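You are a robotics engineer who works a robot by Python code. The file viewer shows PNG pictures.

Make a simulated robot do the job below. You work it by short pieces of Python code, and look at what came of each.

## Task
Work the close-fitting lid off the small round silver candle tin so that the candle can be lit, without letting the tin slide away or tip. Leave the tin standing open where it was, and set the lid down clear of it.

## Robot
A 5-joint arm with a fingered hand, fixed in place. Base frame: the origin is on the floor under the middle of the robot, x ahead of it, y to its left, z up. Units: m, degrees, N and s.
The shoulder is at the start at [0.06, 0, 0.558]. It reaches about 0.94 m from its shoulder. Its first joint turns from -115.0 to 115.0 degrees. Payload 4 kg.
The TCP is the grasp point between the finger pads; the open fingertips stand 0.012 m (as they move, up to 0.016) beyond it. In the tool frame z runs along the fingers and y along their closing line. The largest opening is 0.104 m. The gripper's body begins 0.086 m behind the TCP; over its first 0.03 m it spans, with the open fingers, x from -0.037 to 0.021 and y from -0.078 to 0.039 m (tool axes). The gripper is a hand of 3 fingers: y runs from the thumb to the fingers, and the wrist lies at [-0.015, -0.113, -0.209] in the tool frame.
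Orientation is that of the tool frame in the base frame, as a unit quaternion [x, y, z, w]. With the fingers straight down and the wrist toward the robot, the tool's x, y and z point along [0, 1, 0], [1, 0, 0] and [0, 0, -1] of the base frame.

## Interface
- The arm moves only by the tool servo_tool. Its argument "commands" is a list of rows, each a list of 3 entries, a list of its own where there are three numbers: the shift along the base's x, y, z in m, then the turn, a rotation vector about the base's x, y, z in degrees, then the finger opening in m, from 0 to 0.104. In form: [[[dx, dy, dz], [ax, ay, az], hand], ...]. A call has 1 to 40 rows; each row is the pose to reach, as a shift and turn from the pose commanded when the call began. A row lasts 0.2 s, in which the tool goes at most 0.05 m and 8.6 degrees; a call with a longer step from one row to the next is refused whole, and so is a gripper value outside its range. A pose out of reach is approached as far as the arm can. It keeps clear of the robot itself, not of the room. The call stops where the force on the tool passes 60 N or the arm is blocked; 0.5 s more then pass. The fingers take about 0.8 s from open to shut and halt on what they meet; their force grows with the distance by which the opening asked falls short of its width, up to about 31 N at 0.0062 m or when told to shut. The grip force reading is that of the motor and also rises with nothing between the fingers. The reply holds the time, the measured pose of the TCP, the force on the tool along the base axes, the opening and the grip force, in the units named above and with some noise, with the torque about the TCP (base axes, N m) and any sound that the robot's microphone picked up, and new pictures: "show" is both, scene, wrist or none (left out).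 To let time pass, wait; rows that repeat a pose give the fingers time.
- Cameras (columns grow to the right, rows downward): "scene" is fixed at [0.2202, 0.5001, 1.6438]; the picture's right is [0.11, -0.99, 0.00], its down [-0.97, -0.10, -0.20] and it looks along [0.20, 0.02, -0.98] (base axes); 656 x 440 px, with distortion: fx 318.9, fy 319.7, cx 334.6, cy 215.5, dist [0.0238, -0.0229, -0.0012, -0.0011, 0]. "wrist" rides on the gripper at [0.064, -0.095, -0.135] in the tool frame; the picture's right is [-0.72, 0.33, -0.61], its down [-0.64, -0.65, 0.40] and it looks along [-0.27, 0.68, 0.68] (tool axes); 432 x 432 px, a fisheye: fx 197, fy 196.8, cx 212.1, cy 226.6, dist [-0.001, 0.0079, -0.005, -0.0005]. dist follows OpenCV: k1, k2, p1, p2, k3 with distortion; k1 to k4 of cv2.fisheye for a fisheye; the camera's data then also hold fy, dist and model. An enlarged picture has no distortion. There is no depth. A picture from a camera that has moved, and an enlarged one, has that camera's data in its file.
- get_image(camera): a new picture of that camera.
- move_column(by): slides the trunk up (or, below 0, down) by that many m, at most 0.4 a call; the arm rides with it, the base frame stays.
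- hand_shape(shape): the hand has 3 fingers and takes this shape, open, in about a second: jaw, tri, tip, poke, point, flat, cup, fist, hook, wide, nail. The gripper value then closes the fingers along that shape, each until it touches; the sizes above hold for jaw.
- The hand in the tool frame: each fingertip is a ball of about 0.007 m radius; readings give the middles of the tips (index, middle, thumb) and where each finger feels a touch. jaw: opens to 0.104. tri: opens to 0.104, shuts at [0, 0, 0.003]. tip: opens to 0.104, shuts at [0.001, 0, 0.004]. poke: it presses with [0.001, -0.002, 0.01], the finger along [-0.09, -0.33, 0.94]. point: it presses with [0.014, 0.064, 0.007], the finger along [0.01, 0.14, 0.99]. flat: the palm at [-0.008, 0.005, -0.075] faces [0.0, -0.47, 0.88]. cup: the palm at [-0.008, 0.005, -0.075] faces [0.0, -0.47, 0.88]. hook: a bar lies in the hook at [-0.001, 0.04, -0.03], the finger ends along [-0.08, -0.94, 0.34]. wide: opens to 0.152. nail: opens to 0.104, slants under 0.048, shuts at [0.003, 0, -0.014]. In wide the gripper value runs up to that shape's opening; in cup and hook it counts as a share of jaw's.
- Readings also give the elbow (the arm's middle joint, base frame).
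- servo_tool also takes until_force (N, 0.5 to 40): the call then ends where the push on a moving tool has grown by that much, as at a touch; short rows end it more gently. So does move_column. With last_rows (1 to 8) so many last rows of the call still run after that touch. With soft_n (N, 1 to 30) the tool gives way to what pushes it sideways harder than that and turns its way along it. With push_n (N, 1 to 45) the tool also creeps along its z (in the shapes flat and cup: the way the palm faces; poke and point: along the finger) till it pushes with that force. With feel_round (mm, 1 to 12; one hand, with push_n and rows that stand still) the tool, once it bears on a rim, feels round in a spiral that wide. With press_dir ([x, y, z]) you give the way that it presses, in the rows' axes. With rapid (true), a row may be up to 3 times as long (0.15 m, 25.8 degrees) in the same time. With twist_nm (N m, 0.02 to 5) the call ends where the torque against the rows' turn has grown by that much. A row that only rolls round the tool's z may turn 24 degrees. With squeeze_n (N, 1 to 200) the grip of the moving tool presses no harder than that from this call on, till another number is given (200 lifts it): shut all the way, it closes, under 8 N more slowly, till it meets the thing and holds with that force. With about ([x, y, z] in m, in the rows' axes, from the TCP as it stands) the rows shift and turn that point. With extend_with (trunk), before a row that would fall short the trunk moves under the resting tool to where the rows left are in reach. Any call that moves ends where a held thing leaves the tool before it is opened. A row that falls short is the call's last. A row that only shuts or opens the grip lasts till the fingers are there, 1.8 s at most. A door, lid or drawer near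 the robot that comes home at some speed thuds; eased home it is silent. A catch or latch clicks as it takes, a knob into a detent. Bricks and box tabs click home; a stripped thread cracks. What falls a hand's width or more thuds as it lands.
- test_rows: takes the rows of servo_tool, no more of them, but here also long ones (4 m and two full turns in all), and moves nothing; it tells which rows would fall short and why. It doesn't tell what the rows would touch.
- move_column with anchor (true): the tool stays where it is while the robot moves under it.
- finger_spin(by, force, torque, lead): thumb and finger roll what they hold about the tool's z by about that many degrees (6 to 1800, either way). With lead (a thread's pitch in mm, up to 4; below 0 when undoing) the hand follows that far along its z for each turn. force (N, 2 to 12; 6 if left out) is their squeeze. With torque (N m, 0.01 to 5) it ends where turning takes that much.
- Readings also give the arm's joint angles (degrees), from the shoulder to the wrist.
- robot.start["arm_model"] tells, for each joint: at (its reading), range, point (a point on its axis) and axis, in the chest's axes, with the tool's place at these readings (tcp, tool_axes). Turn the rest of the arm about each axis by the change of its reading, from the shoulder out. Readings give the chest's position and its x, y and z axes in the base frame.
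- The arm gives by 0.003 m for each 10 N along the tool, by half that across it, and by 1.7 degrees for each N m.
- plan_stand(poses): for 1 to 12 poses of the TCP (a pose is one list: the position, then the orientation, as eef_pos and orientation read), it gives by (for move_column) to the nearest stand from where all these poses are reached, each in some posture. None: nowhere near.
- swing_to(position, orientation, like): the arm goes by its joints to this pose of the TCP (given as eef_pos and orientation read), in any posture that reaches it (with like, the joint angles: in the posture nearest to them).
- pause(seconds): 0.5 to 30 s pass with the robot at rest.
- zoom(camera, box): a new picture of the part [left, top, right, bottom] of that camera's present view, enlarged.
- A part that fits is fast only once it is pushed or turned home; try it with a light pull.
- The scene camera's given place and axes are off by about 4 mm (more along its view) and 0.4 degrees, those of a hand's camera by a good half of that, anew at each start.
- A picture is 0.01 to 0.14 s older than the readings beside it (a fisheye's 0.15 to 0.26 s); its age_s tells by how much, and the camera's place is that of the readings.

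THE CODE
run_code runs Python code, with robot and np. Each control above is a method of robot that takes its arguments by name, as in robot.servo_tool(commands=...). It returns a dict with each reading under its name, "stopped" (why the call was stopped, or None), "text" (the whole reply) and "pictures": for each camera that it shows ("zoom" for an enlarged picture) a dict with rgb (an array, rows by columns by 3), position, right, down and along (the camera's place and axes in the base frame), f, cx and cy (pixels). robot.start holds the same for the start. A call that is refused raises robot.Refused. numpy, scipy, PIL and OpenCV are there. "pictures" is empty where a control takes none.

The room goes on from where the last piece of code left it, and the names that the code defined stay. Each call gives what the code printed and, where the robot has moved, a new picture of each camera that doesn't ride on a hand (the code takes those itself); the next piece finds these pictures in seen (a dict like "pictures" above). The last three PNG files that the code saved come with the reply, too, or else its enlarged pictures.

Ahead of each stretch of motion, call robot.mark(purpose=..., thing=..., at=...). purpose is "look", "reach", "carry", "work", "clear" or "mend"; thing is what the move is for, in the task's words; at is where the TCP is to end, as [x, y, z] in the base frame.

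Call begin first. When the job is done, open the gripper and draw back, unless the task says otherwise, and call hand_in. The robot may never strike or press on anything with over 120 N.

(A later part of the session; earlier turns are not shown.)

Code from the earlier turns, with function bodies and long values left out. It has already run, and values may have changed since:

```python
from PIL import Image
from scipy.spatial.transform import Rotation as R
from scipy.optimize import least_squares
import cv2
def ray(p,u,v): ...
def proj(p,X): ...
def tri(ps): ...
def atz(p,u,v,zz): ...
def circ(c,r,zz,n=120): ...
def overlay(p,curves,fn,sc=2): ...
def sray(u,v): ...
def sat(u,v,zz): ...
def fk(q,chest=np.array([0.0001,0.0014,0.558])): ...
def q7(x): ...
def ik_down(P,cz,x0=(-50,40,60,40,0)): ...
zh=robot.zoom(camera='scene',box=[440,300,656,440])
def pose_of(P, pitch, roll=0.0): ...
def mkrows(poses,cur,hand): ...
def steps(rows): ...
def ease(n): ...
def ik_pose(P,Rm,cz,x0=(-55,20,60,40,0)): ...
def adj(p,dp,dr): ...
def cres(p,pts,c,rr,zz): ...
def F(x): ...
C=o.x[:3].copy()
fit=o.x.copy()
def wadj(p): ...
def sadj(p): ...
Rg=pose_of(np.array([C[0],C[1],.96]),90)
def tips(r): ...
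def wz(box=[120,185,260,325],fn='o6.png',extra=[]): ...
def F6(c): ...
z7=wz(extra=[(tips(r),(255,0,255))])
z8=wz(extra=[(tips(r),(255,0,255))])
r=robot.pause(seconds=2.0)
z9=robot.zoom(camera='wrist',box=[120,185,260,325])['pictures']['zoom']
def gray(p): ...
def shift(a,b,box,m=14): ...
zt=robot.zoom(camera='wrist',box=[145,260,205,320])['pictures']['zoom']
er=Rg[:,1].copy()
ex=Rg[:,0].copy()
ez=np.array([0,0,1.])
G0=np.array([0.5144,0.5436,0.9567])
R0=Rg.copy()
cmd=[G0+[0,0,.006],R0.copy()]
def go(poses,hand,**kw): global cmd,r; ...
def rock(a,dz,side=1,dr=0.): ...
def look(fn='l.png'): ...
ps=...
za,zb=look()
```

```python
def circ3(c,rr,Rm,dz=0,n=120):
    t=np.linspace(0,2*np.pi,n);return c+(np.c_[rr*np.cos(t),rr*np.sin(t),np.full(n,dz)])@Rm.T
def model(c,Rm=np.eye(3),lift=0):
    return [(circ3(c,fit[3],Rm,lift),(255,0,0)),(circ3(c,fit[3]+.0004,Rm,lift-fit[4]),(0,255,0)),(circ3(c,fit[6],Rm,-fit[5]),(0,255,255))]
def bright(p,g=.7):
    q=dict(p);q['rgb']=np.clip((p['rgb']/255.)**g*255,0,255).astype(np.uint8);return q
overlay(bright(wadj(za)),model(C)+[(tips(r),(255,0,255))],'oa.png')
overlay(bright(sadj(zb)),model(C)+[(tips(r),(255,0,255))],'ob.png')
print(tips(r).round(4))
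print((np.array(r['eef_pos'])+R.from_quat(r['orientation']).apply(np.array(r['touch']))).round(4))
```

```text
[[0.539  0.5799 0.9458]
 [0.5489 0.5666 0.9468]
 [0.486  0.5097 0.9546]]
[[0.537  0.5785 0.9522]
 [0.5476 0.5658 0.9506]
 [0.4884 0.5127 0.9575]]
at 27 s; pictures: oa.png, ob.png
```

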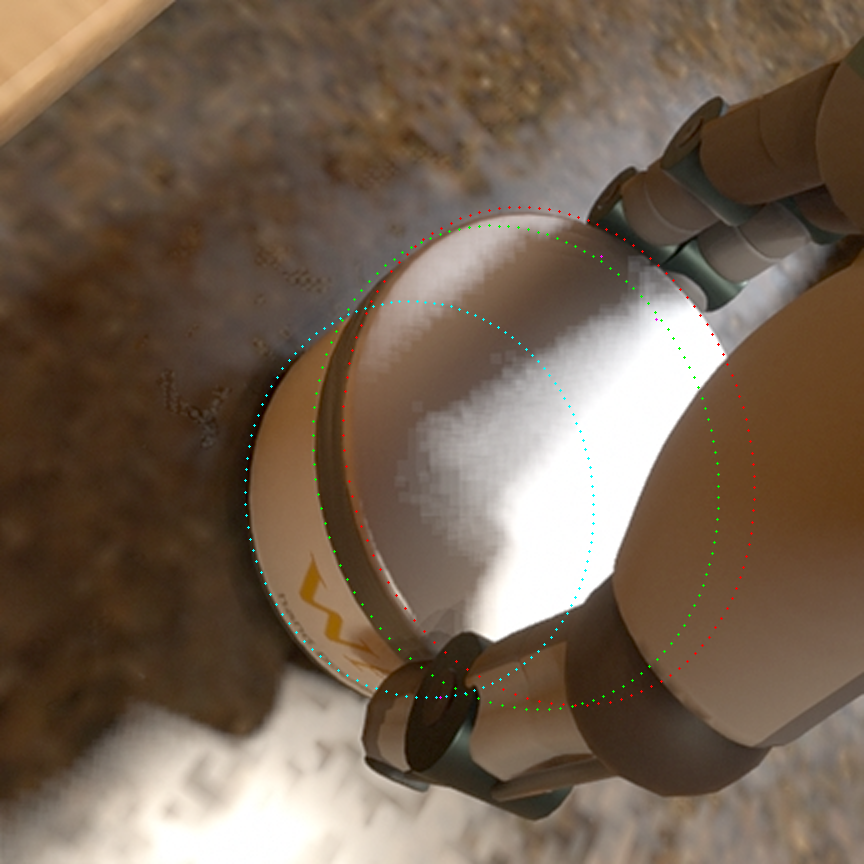

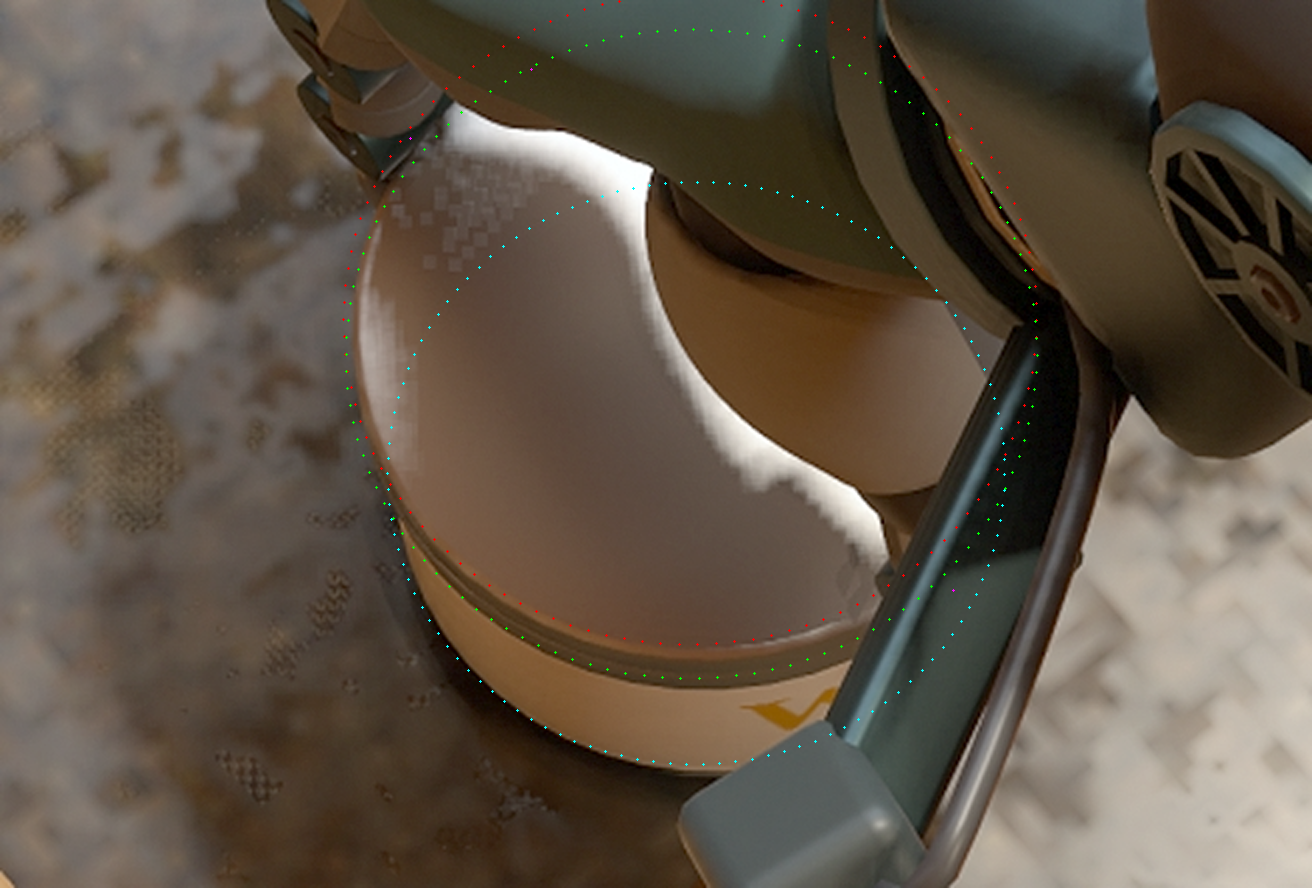

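```python
robot.mark(purpose='mend',thing='lid of the candle tin',at=[0.5145,0.542,0.958])
G1=np.array([0.5143,0.5418,0.9572])
def interp(a,b,u):
    return (a[0]+(b[0]-a[0])*u,(R.from_rotvec(R.from_matrix(b[1]@a[1].T).as_rotvec()*u).as_matrix()@a[1]))
a=(cmd[0].copy(),cmd[1].copy());b=(G1,R0)
ps=[a,interp(a,b,.3),interp(a,b,.75),b,b,b,b]
go(ps,[0.088,0.088,0.088,0.087,0,0,0],squeeze_n=4)
print(tips(r).round(4))
zc,zd=look()
```

```text
t: 30.9
eef_pos: [0.5151, 0.5413, 0.9572]
orientation: [0.352, 0.936, -0.001, 0.0]
force: [0.7, 0.6, 0.0]
mean force: [0.24, 0.02, -0.23]
moment: [-0.03, 0.0, 0.01]
finger_gap: 0.0801
gripper_force: 3.7
shape: jaw
fingertips: [[0.006, 0.0443, 0.0028], [-0.0107, 0.045, 0.004], [0.0, -0.0479, 0.0029]]
touch: [[0.006, 0.0406, 0.0038], [-0.009, 0.0392, 0.0041], [0.0001, -0.0423, 0.0011]]
joint angles: [-48.7, 38.1, 0.0, 63.2, 0.0, 41.8, -0.1]
elbow: [0.2179, 0.1794, 1.1984]
joints allow a turn about the tool's z of: [0.0, 0.0]
trunk travel left (down, up): [-0.469, 0.521]
chest position: [0.0011, -0.0, 0.9552]
chest axes: [[1.0, 0.0, -0.0001], [0.0, 1.0, -0.0003], [0.0001, 0.0003, 1.0]]
F r,x,z 0.2 -0.2 -0.23  M about x,r 0.02 -0.02
[[0.5398 0.5786 0.9543]
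 [0.5528 0.5681 0.9531]
 [0.4835 0.5053 0.9544]]
at 31 s; pictures: scene, l.png
```

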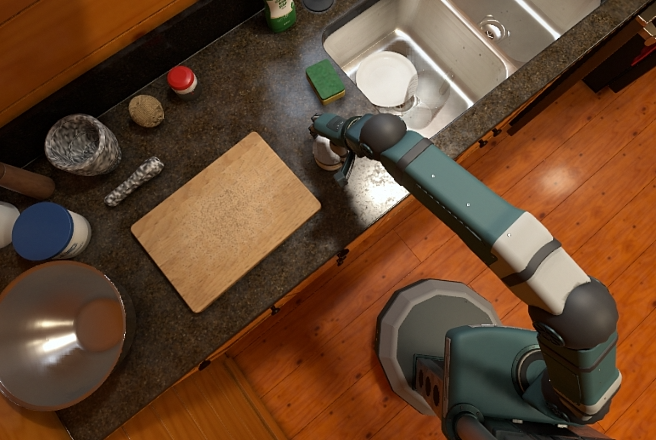

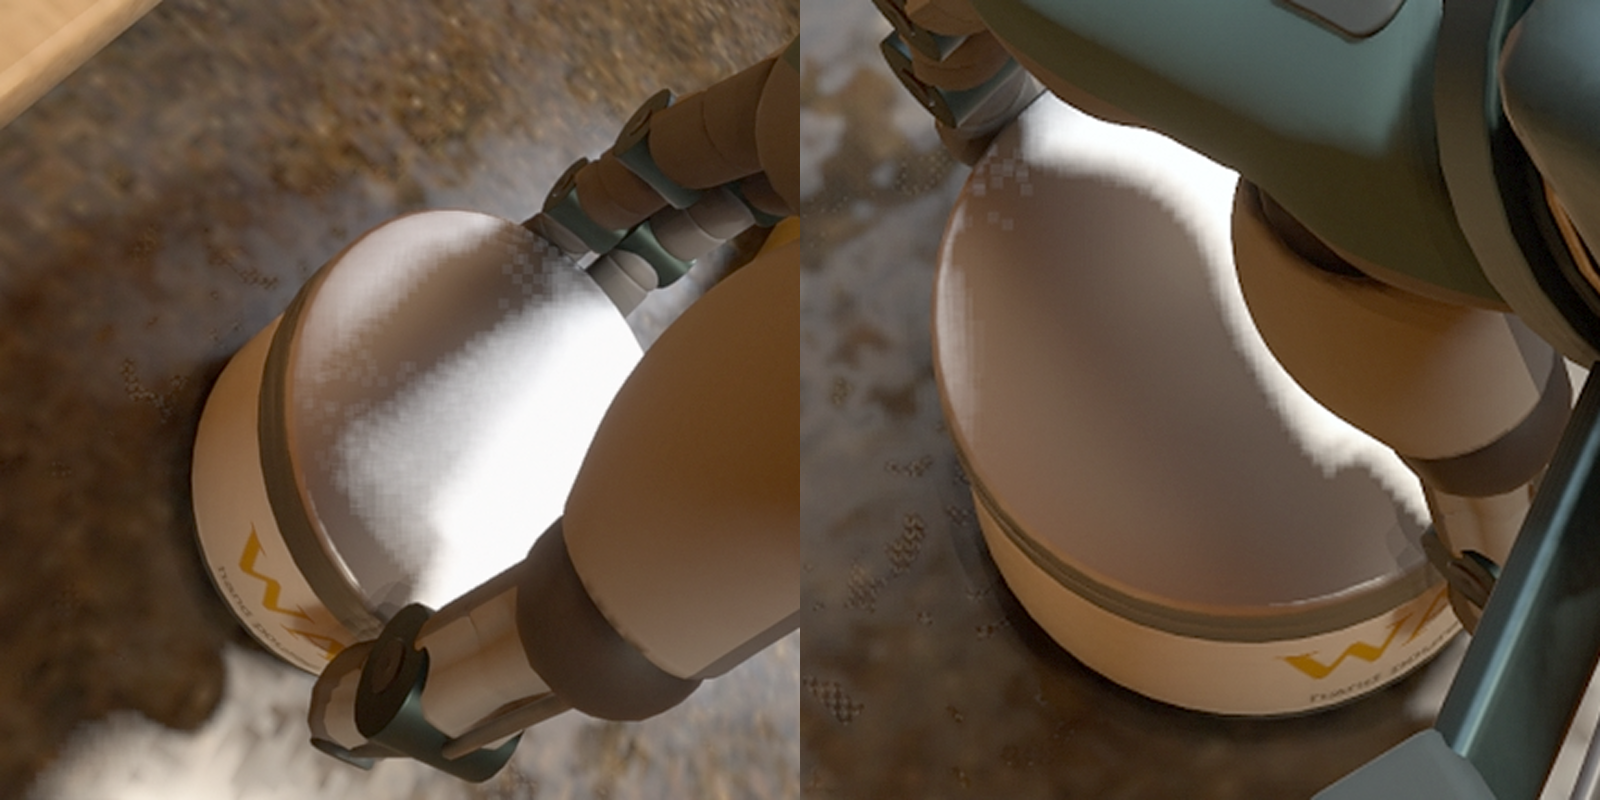

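```python
robot.mark(purpose='work',thing='lid of the candle tin',at=[0.5143,0.5418,0.962])
ps=[(G1+ez*h,R0) for h in (.0008,.0016,.0024,.0032,.004,.005,.005,.005,.005,.005)]
go(ps,0.0)
ze,zf=look()
print('label',shift(zc,ze,(120,285,148,335)),'lid',shift(zc,ze,(135,150,175,240)))
```

```text
t: 33.3
eef_pos: [0.5156, 0.5408, 0.9612]
orientation: [0.352, 0.936, -0.002, -0.001]
force: [0.1, 0.3, -1.9]
mean force: [0.1, -0.18, -1.69]
moment: [-0.01, -0.04, -0.03]
finger_gap: 0.0774
gripper_force: 4.1
shape: jaw
fingertips: [[0.006, 0.0443, 0.0028], [-0.0107, 0.045, 0.004], [0.0, -0.0479, 0.0029]]
touch: [[0.0056, 0.0405, 0.0043], [-0.0087, 0.0389, 0.0034], [0.0, -0.0418, 0.0008]]
joint angles: [-48.8, 38.0, 0.0, 62.5, 0.0, 42.6, -0.1]
elbow: [0.2162, 0.1803, 1.2017]
joints allow a turn about the tool's z of: [0.0, 0.0]
trunk travel left (down, up): [-0.469, 0.521]
chest position: [0.0011, -0.0, 0.9552]
chest axes: [[1.0, 0.0, -0.0001], [0.0, 1.0, -0.0003], [0.0001, 0.0003, 1.0]]
F r,x,z -0.1 -0.2 -1.69  M about x,r -0.02 -0.04
label (0.0, 1.75, 0.98) lid (-1.5, 1.5, 0.98)
at 33 s; pictures: scene, l.png
```

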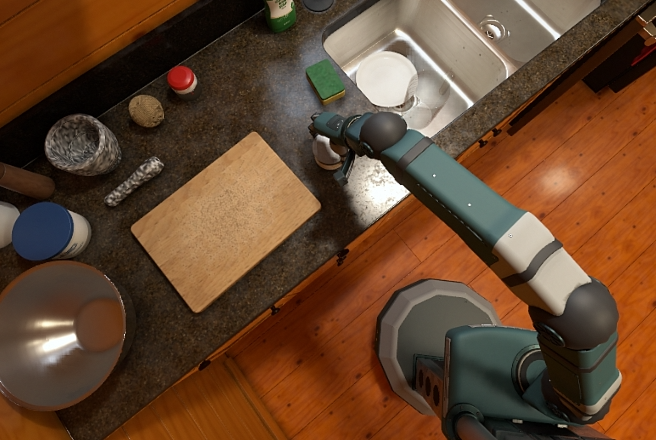

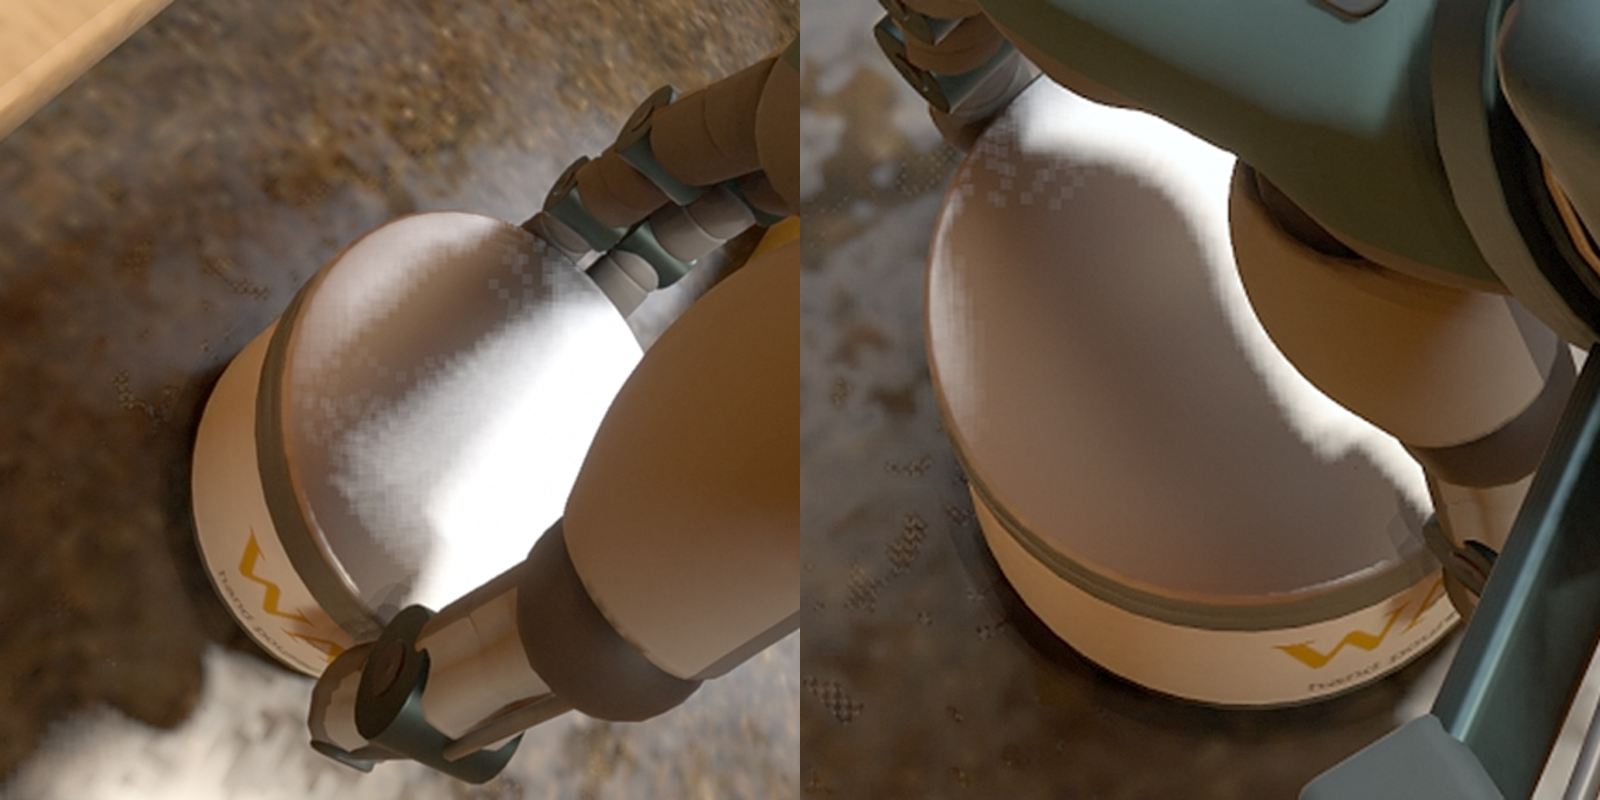

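```python
from scipy.ndimage import map_coordinates,gaussian_filter
def edgefit(p,c0,tilt=False,verbose=False):
    p=wadj(p);im=gaussian_filter(np.log(p['rgb'].astype(float).mean(2)+8),0.8)
    cam=p['position'];a0=np.arctan2(cam[1]-c0[1],cam[0]-c0[0])
    angs=np.radians(np.linspace(-75,5,30))+a0
    c=np.array(c0,float)
    def pt(c,a,rr,dz): return np.c_[c[0]+rr*np.cos(a),c[1]+rr*np.sin(a),np.full(len(a),c[2]+dz)]
    return p,im,a0
def unwrap(p,c,rr=0.0386,a=(-100,20),zr=(-.052,.004)):
    p=wadj(p);cam=p['position'];a0=np.arctan2(-er[1],-er[0])
    A,Z=np.meshgrid(np.radians(np.linspace(a[0],a[1],810))+a0,np.linspace(zr[1],zr[0],561))
    P=np.c_[c[0]+rr*np.cos(A.ravel()),c[1]+rr*np.sin(A.ravel()),c[2]+Z.ravel()]
    q=proj(p,P).astype(np.float32)
    return cv2.remap(bright(p)['rgb'],q[:,0].reshape(A.shape),q[:,1].reshape(A.shape),cv2.INTER_CUBIC)
ims=[unwrap(z7,[.5162,.5442,.958]),unwrap(z9,[.5162,.5442,.964]),unwrap(zc,[.5135,.5408,.958]),unwrap(ze,[.5135,.5408,.962])]
Image.fromarray(np.vstack([np.hstack(ims[:2]),np.hstack(ims[2:])])).save('u.png')
zz=robot.zoom(camera='wrist',box=[145,260,205,320])['pictures']['zoom']
Image.fromarray(np.hstack([cv2.resize(bright(q,.6)['rgb'],(800,800),interpolation=cv2.INTER_CUBIC) for q in (zt,zz)])).save('zt.png')
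```

```text
at 33 s; pictures: u.png, zt.png
```

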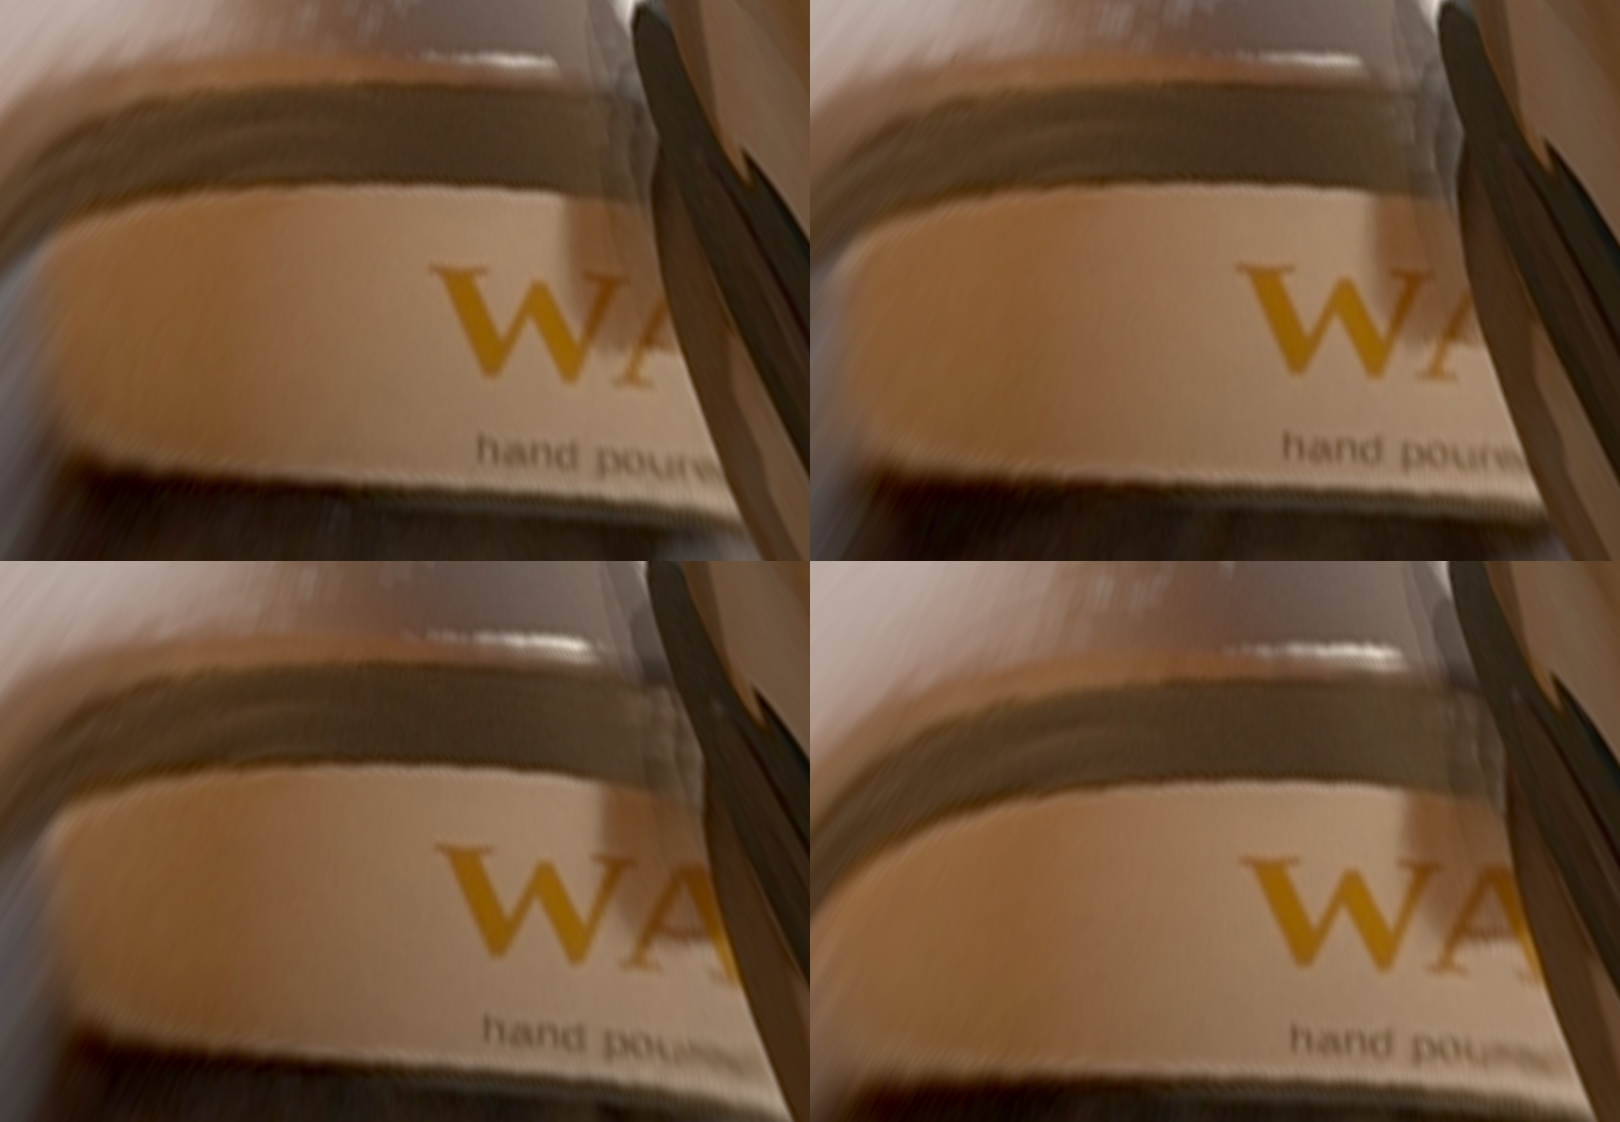

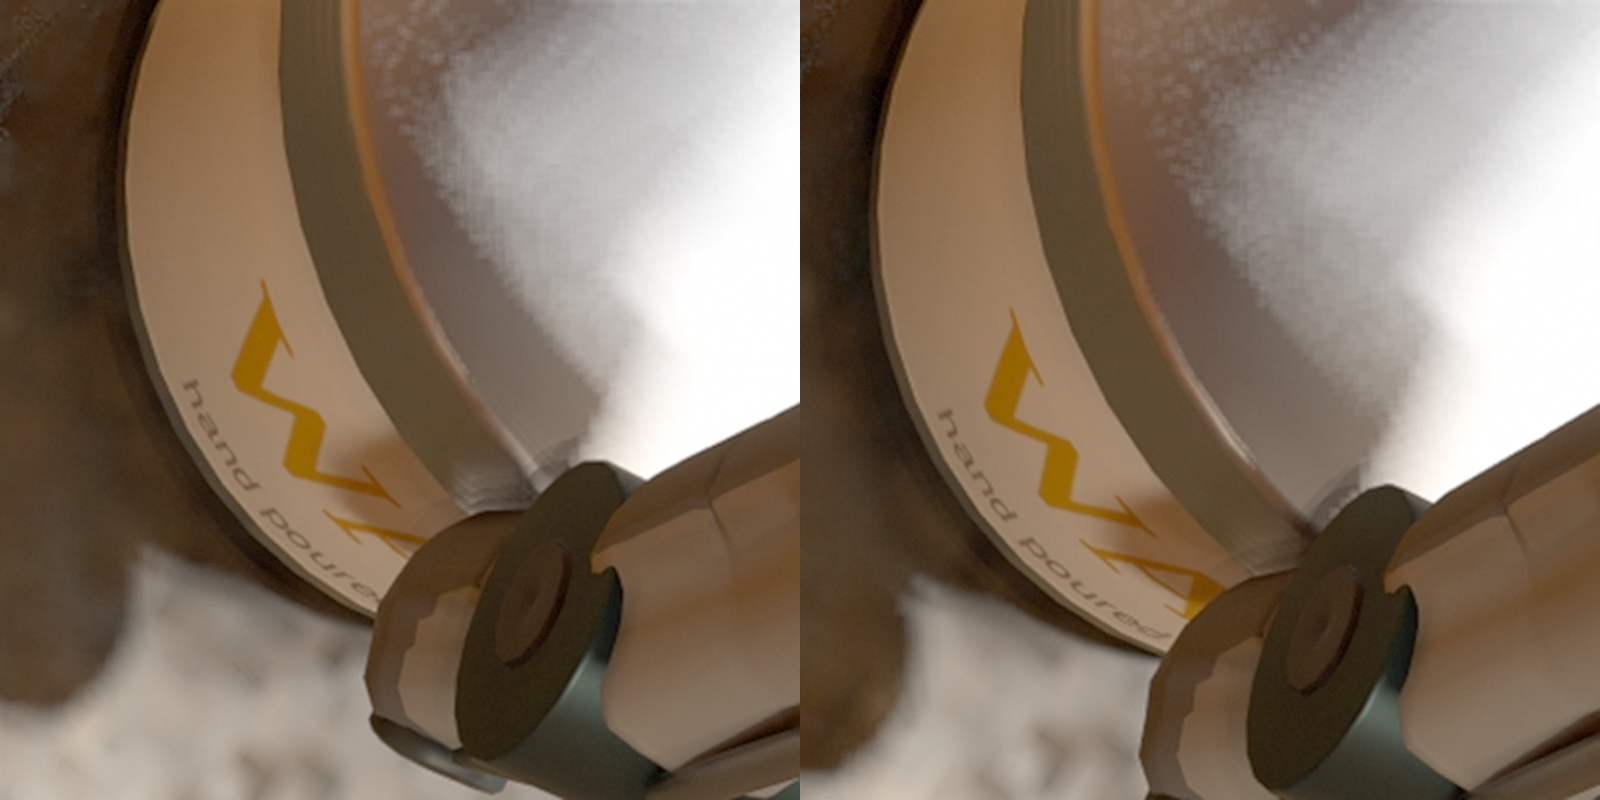

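```python
fw=robot.zoom(camera='wrist',box=[200,180,270,250])['pictures']['zoom']
fs=robot.zoom(camera='scene',box=[300,105,345,150])['pictures']['zoom']
Rt=R.from_quat(r['orientation']).as_matrix();Pt=np.array(r['eef_pos'])
def toolcam(p,P,Rm):
    q=dict(p);q['position']=Rm.T@(p['position']-P)
    for k in ('right','down','along'): q[k]=Rm.T@p[k]
    return q
fwt=toolcam(wadj(fw),Pt,Rt);fwt['position']=np.array([0.064,-0.095,-0.135])+Rt.T@(wadj(fw)['position']-fw['position'])
fst=toolcam(sadj(fs),Pt,Rt)
T=np.array(r['fingertips'])
ax=[(T[i]+np.outer(np.linspace(0,-.04,9),[0,0,1]),(255,0,255)) for i in range(3)]
overlay(bright(fwt,.55),ax,'fw.png');overlay(bright(fst,.6),ax,'fs.png')
print(fwt['position'],toolcam(fw,Pt,Rt)['position'])
for n,(u,v) in dict(a=(306,70),b=(328,59),c=(345,89),d=(324,100)).items(): print('sponge',n,sat(u,v,.94).round(3))
```

```text
[ 0.06397734 -0.09441964 -0.13297771] [ 0.06516273 -0.09459442 -0.13615037]
sponge a [0.716 0.624 0.94 ]
sponge b [0.752 0.573 0.94 ]
sponge c [0.676 0.523 0.94 ]
sponge d [0.641 0.571 0.94 ]
at 33 s; pictures: fw.png, fs.png
```

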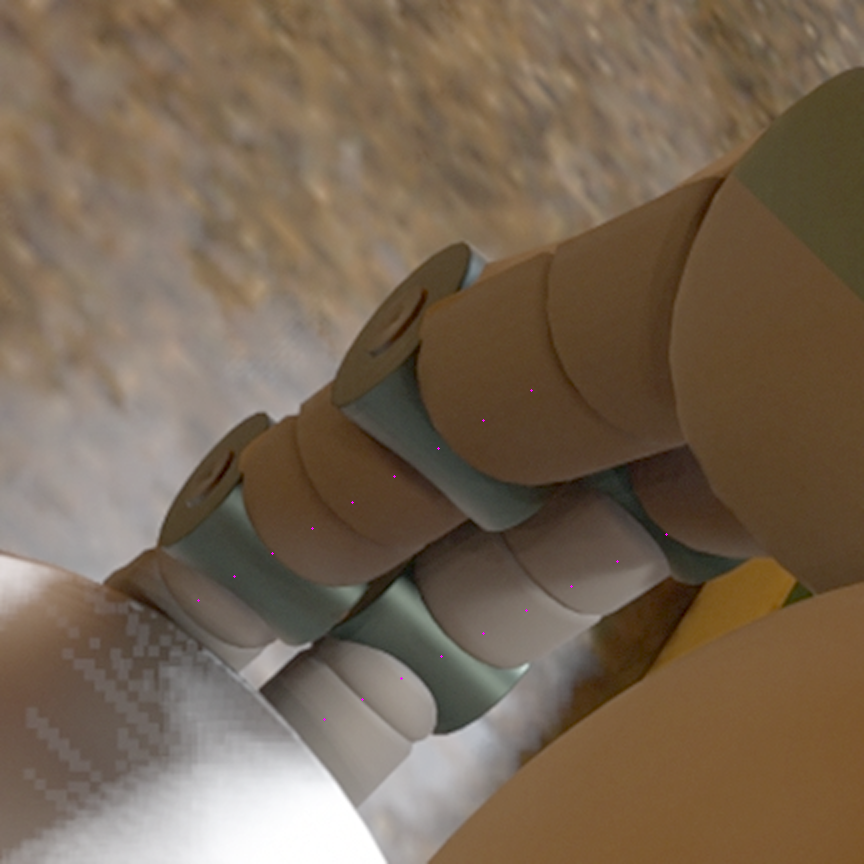

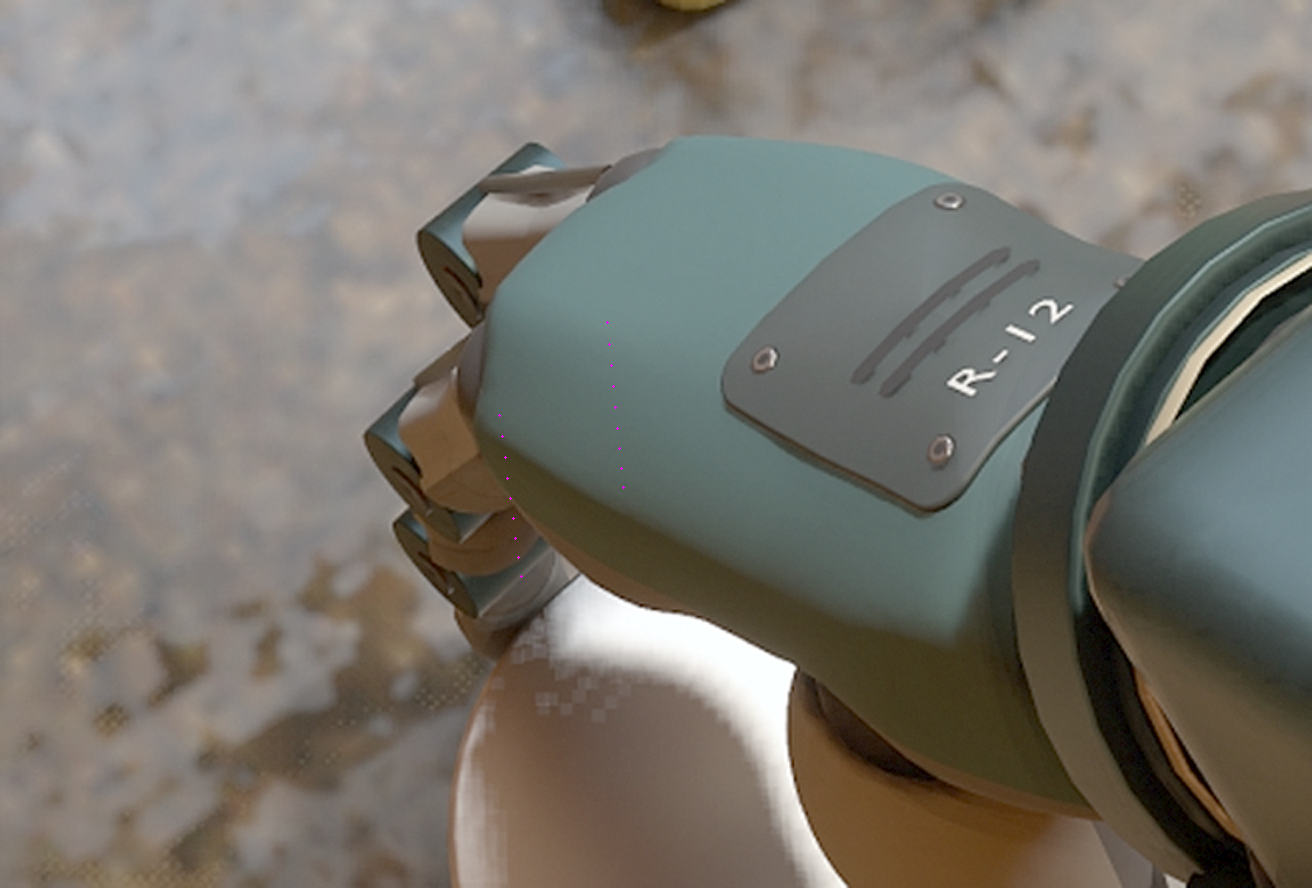

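```python
def rr_(p,u,v): return (p['position'],ray(p,(u+.5)/2-.5,(v+.5)/2-.5))
print('idx DIP cap',tri([rr_(fwt,210,478),rr_(fst,435,577)]))
print('idx PIP cap',tri([rr_(fwt,398,322),rr_(fst,402,485)]))
# inner edges of the rings seen by the wrist camera
for n,(u,v) in dict(idxDIP_near=(165,548),idxDIP_far=(305,645),midDIP_near=(325,632),midDIP_far=(450,735)).items():
    o_,d_=rr_(fwt,u,v)
    print(n,[(o_+d_*(x-o_[0])/d_[0]).round(4) for x in ((.014,.016) if 'idx' in n and 'near' in n else (-.002,0) if 'idx' in n else (-.003,-.005) if 'near' in n else (-.019,-.021))])
o_,d_=rr_(fst,457,287);print('mid PIP',[(o_+d_*(zz-o_[2])/d_[2]).round(4) for zz in (-.03,-.04,-.05)])
Image.fromarray(bright(zh['pictures']['zoom'])['rgb'][90:330,100:460]).resize((1440,960),Image.LANCZOS).save('h.png')
```

```text
idx DIP cap (array([ 0.01462034,  0.04748109, -0.00572054]), [np.float64(0.0010693633999806689), np.float64(0.0010693633999806936)])
idx PIP cap (array([ 0.01638025,  0.04818259, -0.03029072]), [np.float64(0.0011928526187990937), np.float64(0.0011928526187991214)])
idxDIP_near [array([ 0.014 ,  0.0382, -0.0051]), array([ 0.016 ,  0.0329, -0.0102])]
idxDIP_far [array([-0.002 ,  0.0422, -0.0038]), array([ 0.    ,  0.0381, -0.0077])]
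midDIP_near [array([-0.003 ,  0.0445, -0.0044]), array([-0.005 ,  0.0487, -0.0005])]
midDIP_far [array([-0.019 ,  0.0467, -0.0034]), array([-0.021 ,  0.0501, -0.0003])]
mid PIP [array([-0.0031,  0.0622, -0.03  ]), array([-0.0001,  0.0578, -0.04  ]), array([ 0.003 ,  0.0533, -0.05  ])]
at 33 s; pictures: h.png
```

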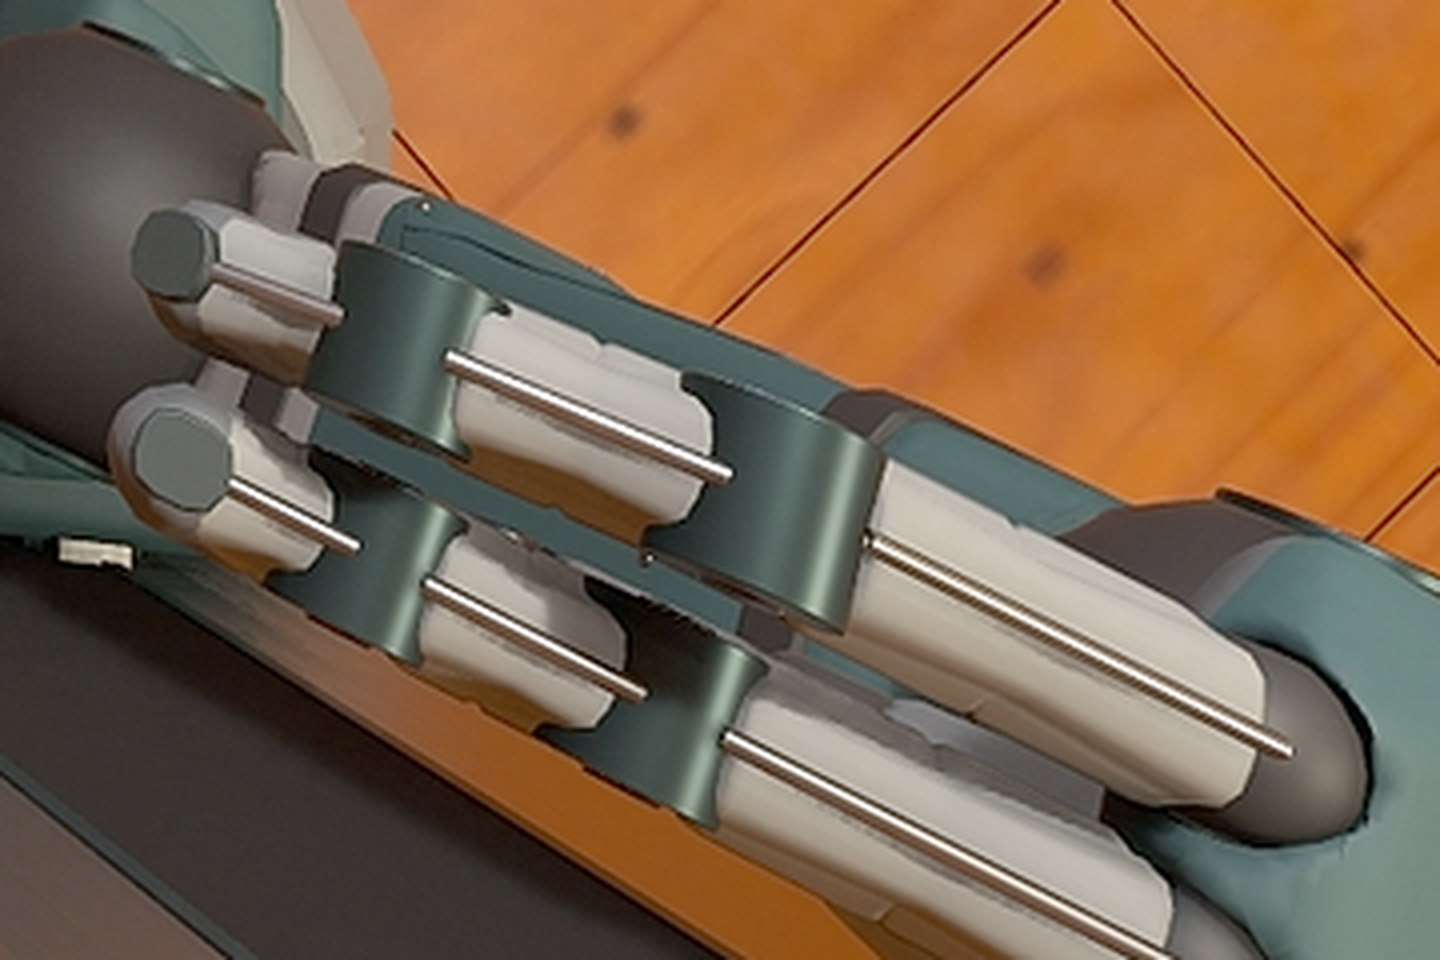

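```python
TC=G1[:2]-0.001*er[:2]
mid_t=np.array([-0.0108,0.0440,0.0039]);th_t=np.array([0.0,-0.0460,0.003]);idx_t=np.array([0.006,0.0455,0.0035])
def prypose(theta,tau=5.,zm=0.941,off=0.003,TC=TC,lat=0.,rad=0.):
    u=(mid_t-th_t)/np.linalg.norm(mid_t-th_t);w=np.array([0,0,1.])-u*u[2];w/=np.linalg.norm(w);v=np.cross(u,w)
    th,ta=np.radians([theta,tau])
    def build(psi):
        e=np.array([np.cos(psi),np.sin(psi),0]);U=np.cos(ta)*e-np.sin(ta)*ez
        Wd=-ez+U*U[2];Wd/=np.linalg.norm(Wd);Vv=np.cross(U,Wd)
        Rm=np.c_[Vv*np.cos(th)-Wd*np.sin(th),U,Wd*np.cos(th)+Vv*np.sin(th)]@np.c_[v,u,w].T
        M=np.r_[TC,0]-(off-lat)*Vv+rad*e
        P=M-Rm@((mid_t+th_t)/2);P[2]=zm-(Rm@mid_t)[2]
        return P,Rm
    def f(x):
        P,Rm=build(x[5]);p,Rq=fk(q7(x[:5]),np.array([.0001,.0014,.9552]))
        return np.r_[(p-P)*5,R.from_matrix(Rq@Rm.T).as_rotvec()]
    o=least_squares(f,[-49,38,63,42,0,0.8],x_scale=[50,50,50,50,50,1]);prypose.q=o.x;prypose.c=o.cost
    return build(o.x[5])
for th in (0,8,16,22,28,34,40):
    P,Rm=prypose(th)
    print(th,P.round(4),prypose.q[:5].round(1),round(np.degrees(prypose.q[5]),1),'%.1e'%prypose.c,'z idx,mid,thumb',[(P+Rm@t)[2].round(4) for t in (idx_t,mid_t,th_t)])
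def on_manifold(P,Rm):
    def f(x):
        p,Rq=fk(q7(x),np.array([.0001,.0014,.9552]));return np.r_[(p-P)*100,R.from_matrix(Rq@Rm.T).as_rotvec()]
    x=least_squares(f,[-49,38,63,42,0]).x;return P,fk(q7(x))[1]
b=prypose(16);a=(G1,R0)
ps=[(G1+ez*.002,R0),a,a]+[on_manifold(*interp(a,b,u)) for u in ease(6)]+[b,b,b]
hs=[0,0,0.092]+[0.097,0.098,0.098,0.097,0.094,0.090]+[0,0,0]
rows=mkrows(ps,{'eef_pos':cmd[0],'orientation':R.from_matrix(cmd[1]).as_quat()},hs);print(steps(rows))
print(robot.test_rows(commands=rows)['text'])
```

```text
0 [0.5125 0.5433 0.9484] [-48.9  41.4  57.8  48.2   1. ] 41.2 8.3e-20 z idx,mid,thumb [np.float64(0.9414), np.float64(0.941), np.float64(0.9489)]
8 [0.5133 0.5431 0.9491] [-48.2  39.1  62.6  43.9  15.1] 29.5 1.1e-14 z idx,mid,thumb [np.float64(0.9438), np.float64(0.941), np.float64(0.9489)]
16 [0.5139 0.5425 0.9497] [-47.6  35.9  69.3  37.1  27.5] 19.5 3.0e-20 z idx,mid,thumb [np.float64(0.9461), np.float64(0.941), np.float64(0.9489)]
22 [0.5142 0.542  0.9502] [-47.3  33.5  74.8  31.   35.6] 13.4 6.3e-16 z idx,mid,thumb [np.float64(0.9477), np.float64(0.941), np.float64(0.9489)]
28 [0.5144 0.5414 0.9505] [-47.1  31.3  80.3  24.2  42.8] 8.5 5.3e-25 z idx,mid,thumb [np.float64(0.9493), np.float64(0.941), np.float64(0.9489)]
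34 [0.5145 0.5407 0.9508] [-46.9  29.5  85.5  16.9  49.1] 4.5 7.3e-24 z idx,mid,thumb [np.float64(0.9508), np.float64(0.941), np.float64(0.9489)]
40 [0.5145 0.54   0.9511] [-46.8  28.1  90.3   9.3  54.7] 1.3 4.4e-27 z idx,mid,thumb [np.float64(0.9521), np.float64(0.941), np.float64(0.9489)]
(array([0.003, 0.002, 0.   , 0.001, 0.001, 0.002, 0.002, 0.001, 0.001,
       0.   , 0.   , 0.   ]), array([0. , 0. , 0. , 1.9, 5.2, 7.1, 7.1, 5.2, 1.9, 0. , 0. , 0. ]))
every row is in reach
fingertips at the last pose, as now bent (base frame): [[0.551, 0.568, 0.946], [0.558, 0.553, 0.941], [0.471, 0.522, 0.949]]
at 33 s; pictures: scene
```

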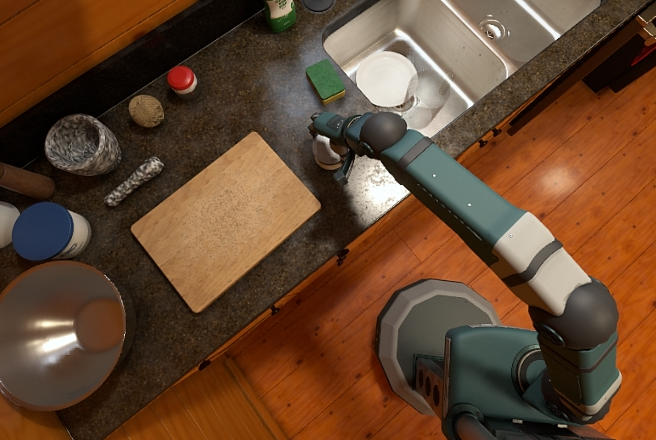

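```python
robot.mark(purpose='mend',thing='lid and body of the candle tin',at=list(map(float,b[0])))
go(ps[:9],hs[:9])
go([b,b,b,b],0.0,squeeze_n=200)
def contacts(c=None):
    c=TC if c is None else c
    Q=R.from_quat(r['orientation']);P=np.array(r['eef_pos'])
    for n,t,k in zip(('idx','mid','thumb'),r['fingertips'],r.get('touch',[None]*3)):
        tw=P+Q.apply(t);s_='%s tip z %.4f rad %.4f'%(n,tw[2],np.linalg.norm(tw[:2]-c))
        if k is not None and len(k): kw=P+Q.apply(k);s_+=' | touch z %.4f rad %.4f'%(kw[2],np.linalg.norm(kw[:2]-c))
        print(s_)
contacts()
zg,zh2=look()
Image.fromarray(unwrap(zg,[*TC,.958])).save('u.png')
```

```text
t: 36.0
eef_pos: [0.5141, 0.5417, 0.9495]
orientation: [0.528, 0.837, 0.056, -0.133]
force: [-0.3, 0.1, 0.1]
moment: [0.03, 0.0, 0.0]
finger_gap: 0.089
gripper_force: 0.0
shape: jaw
fingertips: [[0.0059, 0.0519, 0.0042], [-0.0111, 0.0536, 0.0043], [0.0001, -0.0532, 0.0034]]
joint angles: [-47.6, 36.2, 0.0, 68.8, 0.0, 37.6, 27.6]
elbow: [0.2168, 0.1692, 1.2063]
joints allow a turn about the tool's z of: [0.0, 0.0]
trunk travel left (down, up): [-0.469, 0.521]
chest position: [0.0011, -0.0001, 0.9552]
chest axes: [[1.0, 0.0, -0.0002], [0.0, 1.0, -0.0003], [0.0002, 0.0003, 1.0]]
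F r,x,z -0.1 0.3 0.1  M about x,r -0.02 0.02
t: 37.7
eef_pos: [0.5143, 0.5417, 0.9492]
orientation: [0.527, 0.838, 0.055, -0.132]
force: [0.0, -0.5, 0.5]
mean force: [-0.01, 0.08, 0.06]
moment: [0.0, -0.03, 0.01]
finger_gap: 0.068
gripper_force: 31.0
shape: jaw
fingertips: [[0.0067, 0.0407, 0.0042], [-0.0113, 0.0389, 0.0041], [0.0006, -0.045, 0.0039]]
touch: [[0.0086, 0.0411, -0.006], [-0.0108, 0.0334, 0.0037], [0.0001, -0.0412, -0.0026]]
joint angles: [-47.6, 36.2, 0.0, 68.9, 0.0, 37.5, 27.4]
elbow: [0.2142, 0.1712, 1.2075]
joints allow a turn about the tool's z of: [0.0, 0.0]
trunk travel left (down, up): [-0.469, 0.521]
chest position: [0.0011, -0.0001, 0.9552]
chest axes: [[1.0, 0.0, -0.0001], [0.0, 1.0, -0.0002], [0.0001, 0.0002, 1.0]]
heard: pop
F r,x,z 0.1 0.1 0.06  M about x,r -0.02 -0.02
idx tip z 0.9451 rad 0.0422 | touch z 0.9554 rad 0.0429
mid tip z 0.9403 rad 0.0405 | touch z 0.9411 rad 0.0351
thumb tip z 0.9477 rad 0.0443 | touch z 0.9537 rad 0.0402
at 38 s; pictures: scene, l.png, u.png
```

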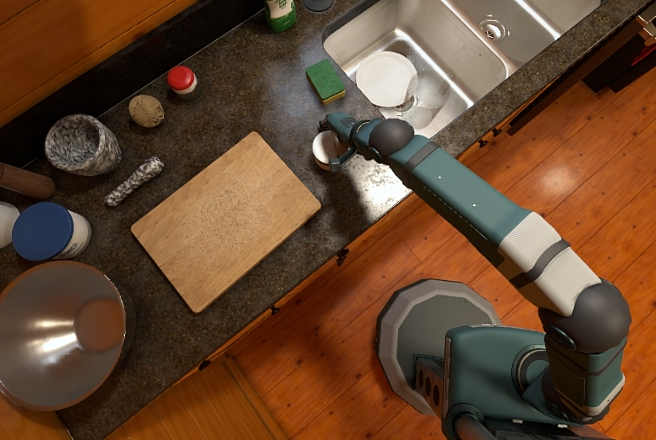

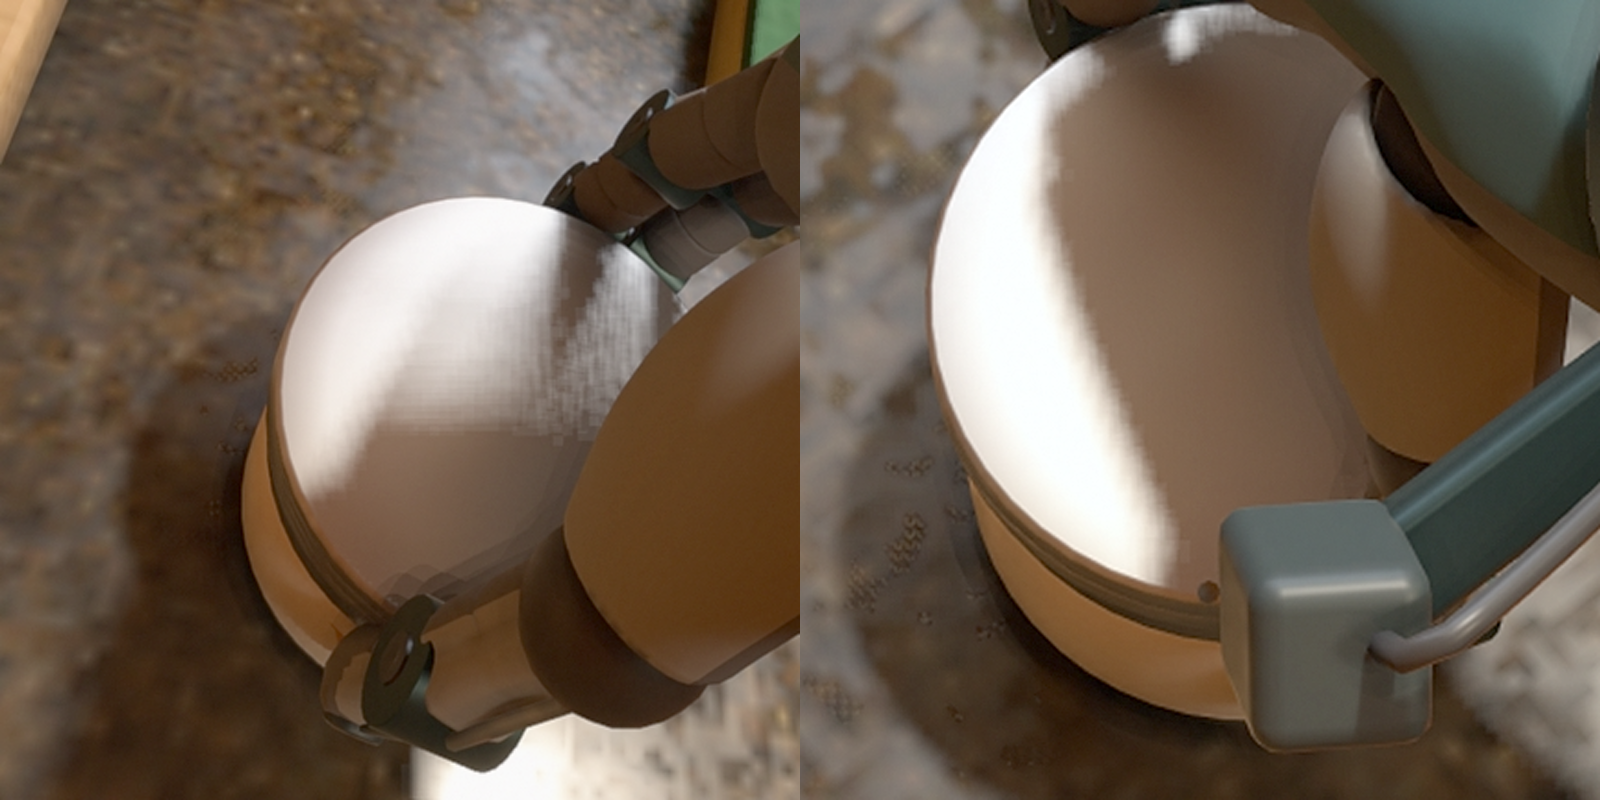

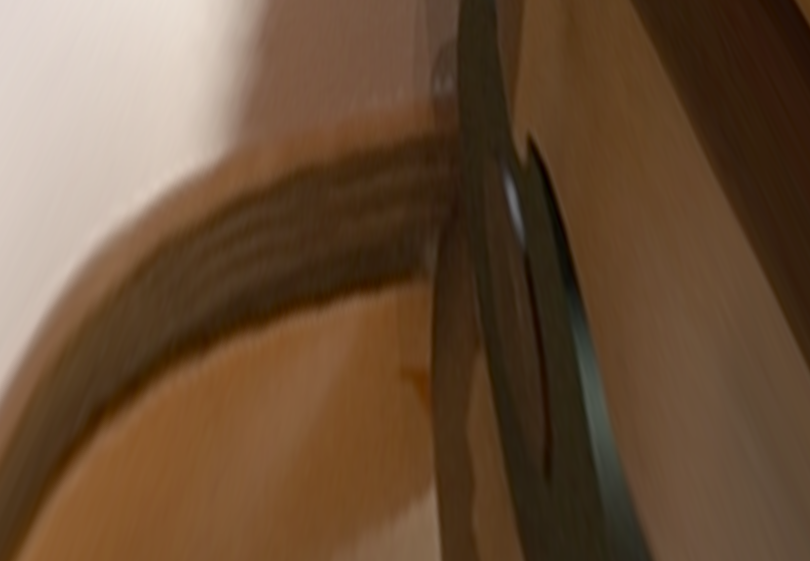

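```python
Cn=np.array([*TC,C[2]])
zs2=robot.zoom(camera='scene',box=[302,122,356,176])['pictures']['zoom']
overlay(bright(sadj(zs2)),model(Cn),'ob.png')
overlay(bright(wadj(zg)),model(Cn),'oa.png')
```

```text
at 38 s; pictures: ob.png, oa.png
```

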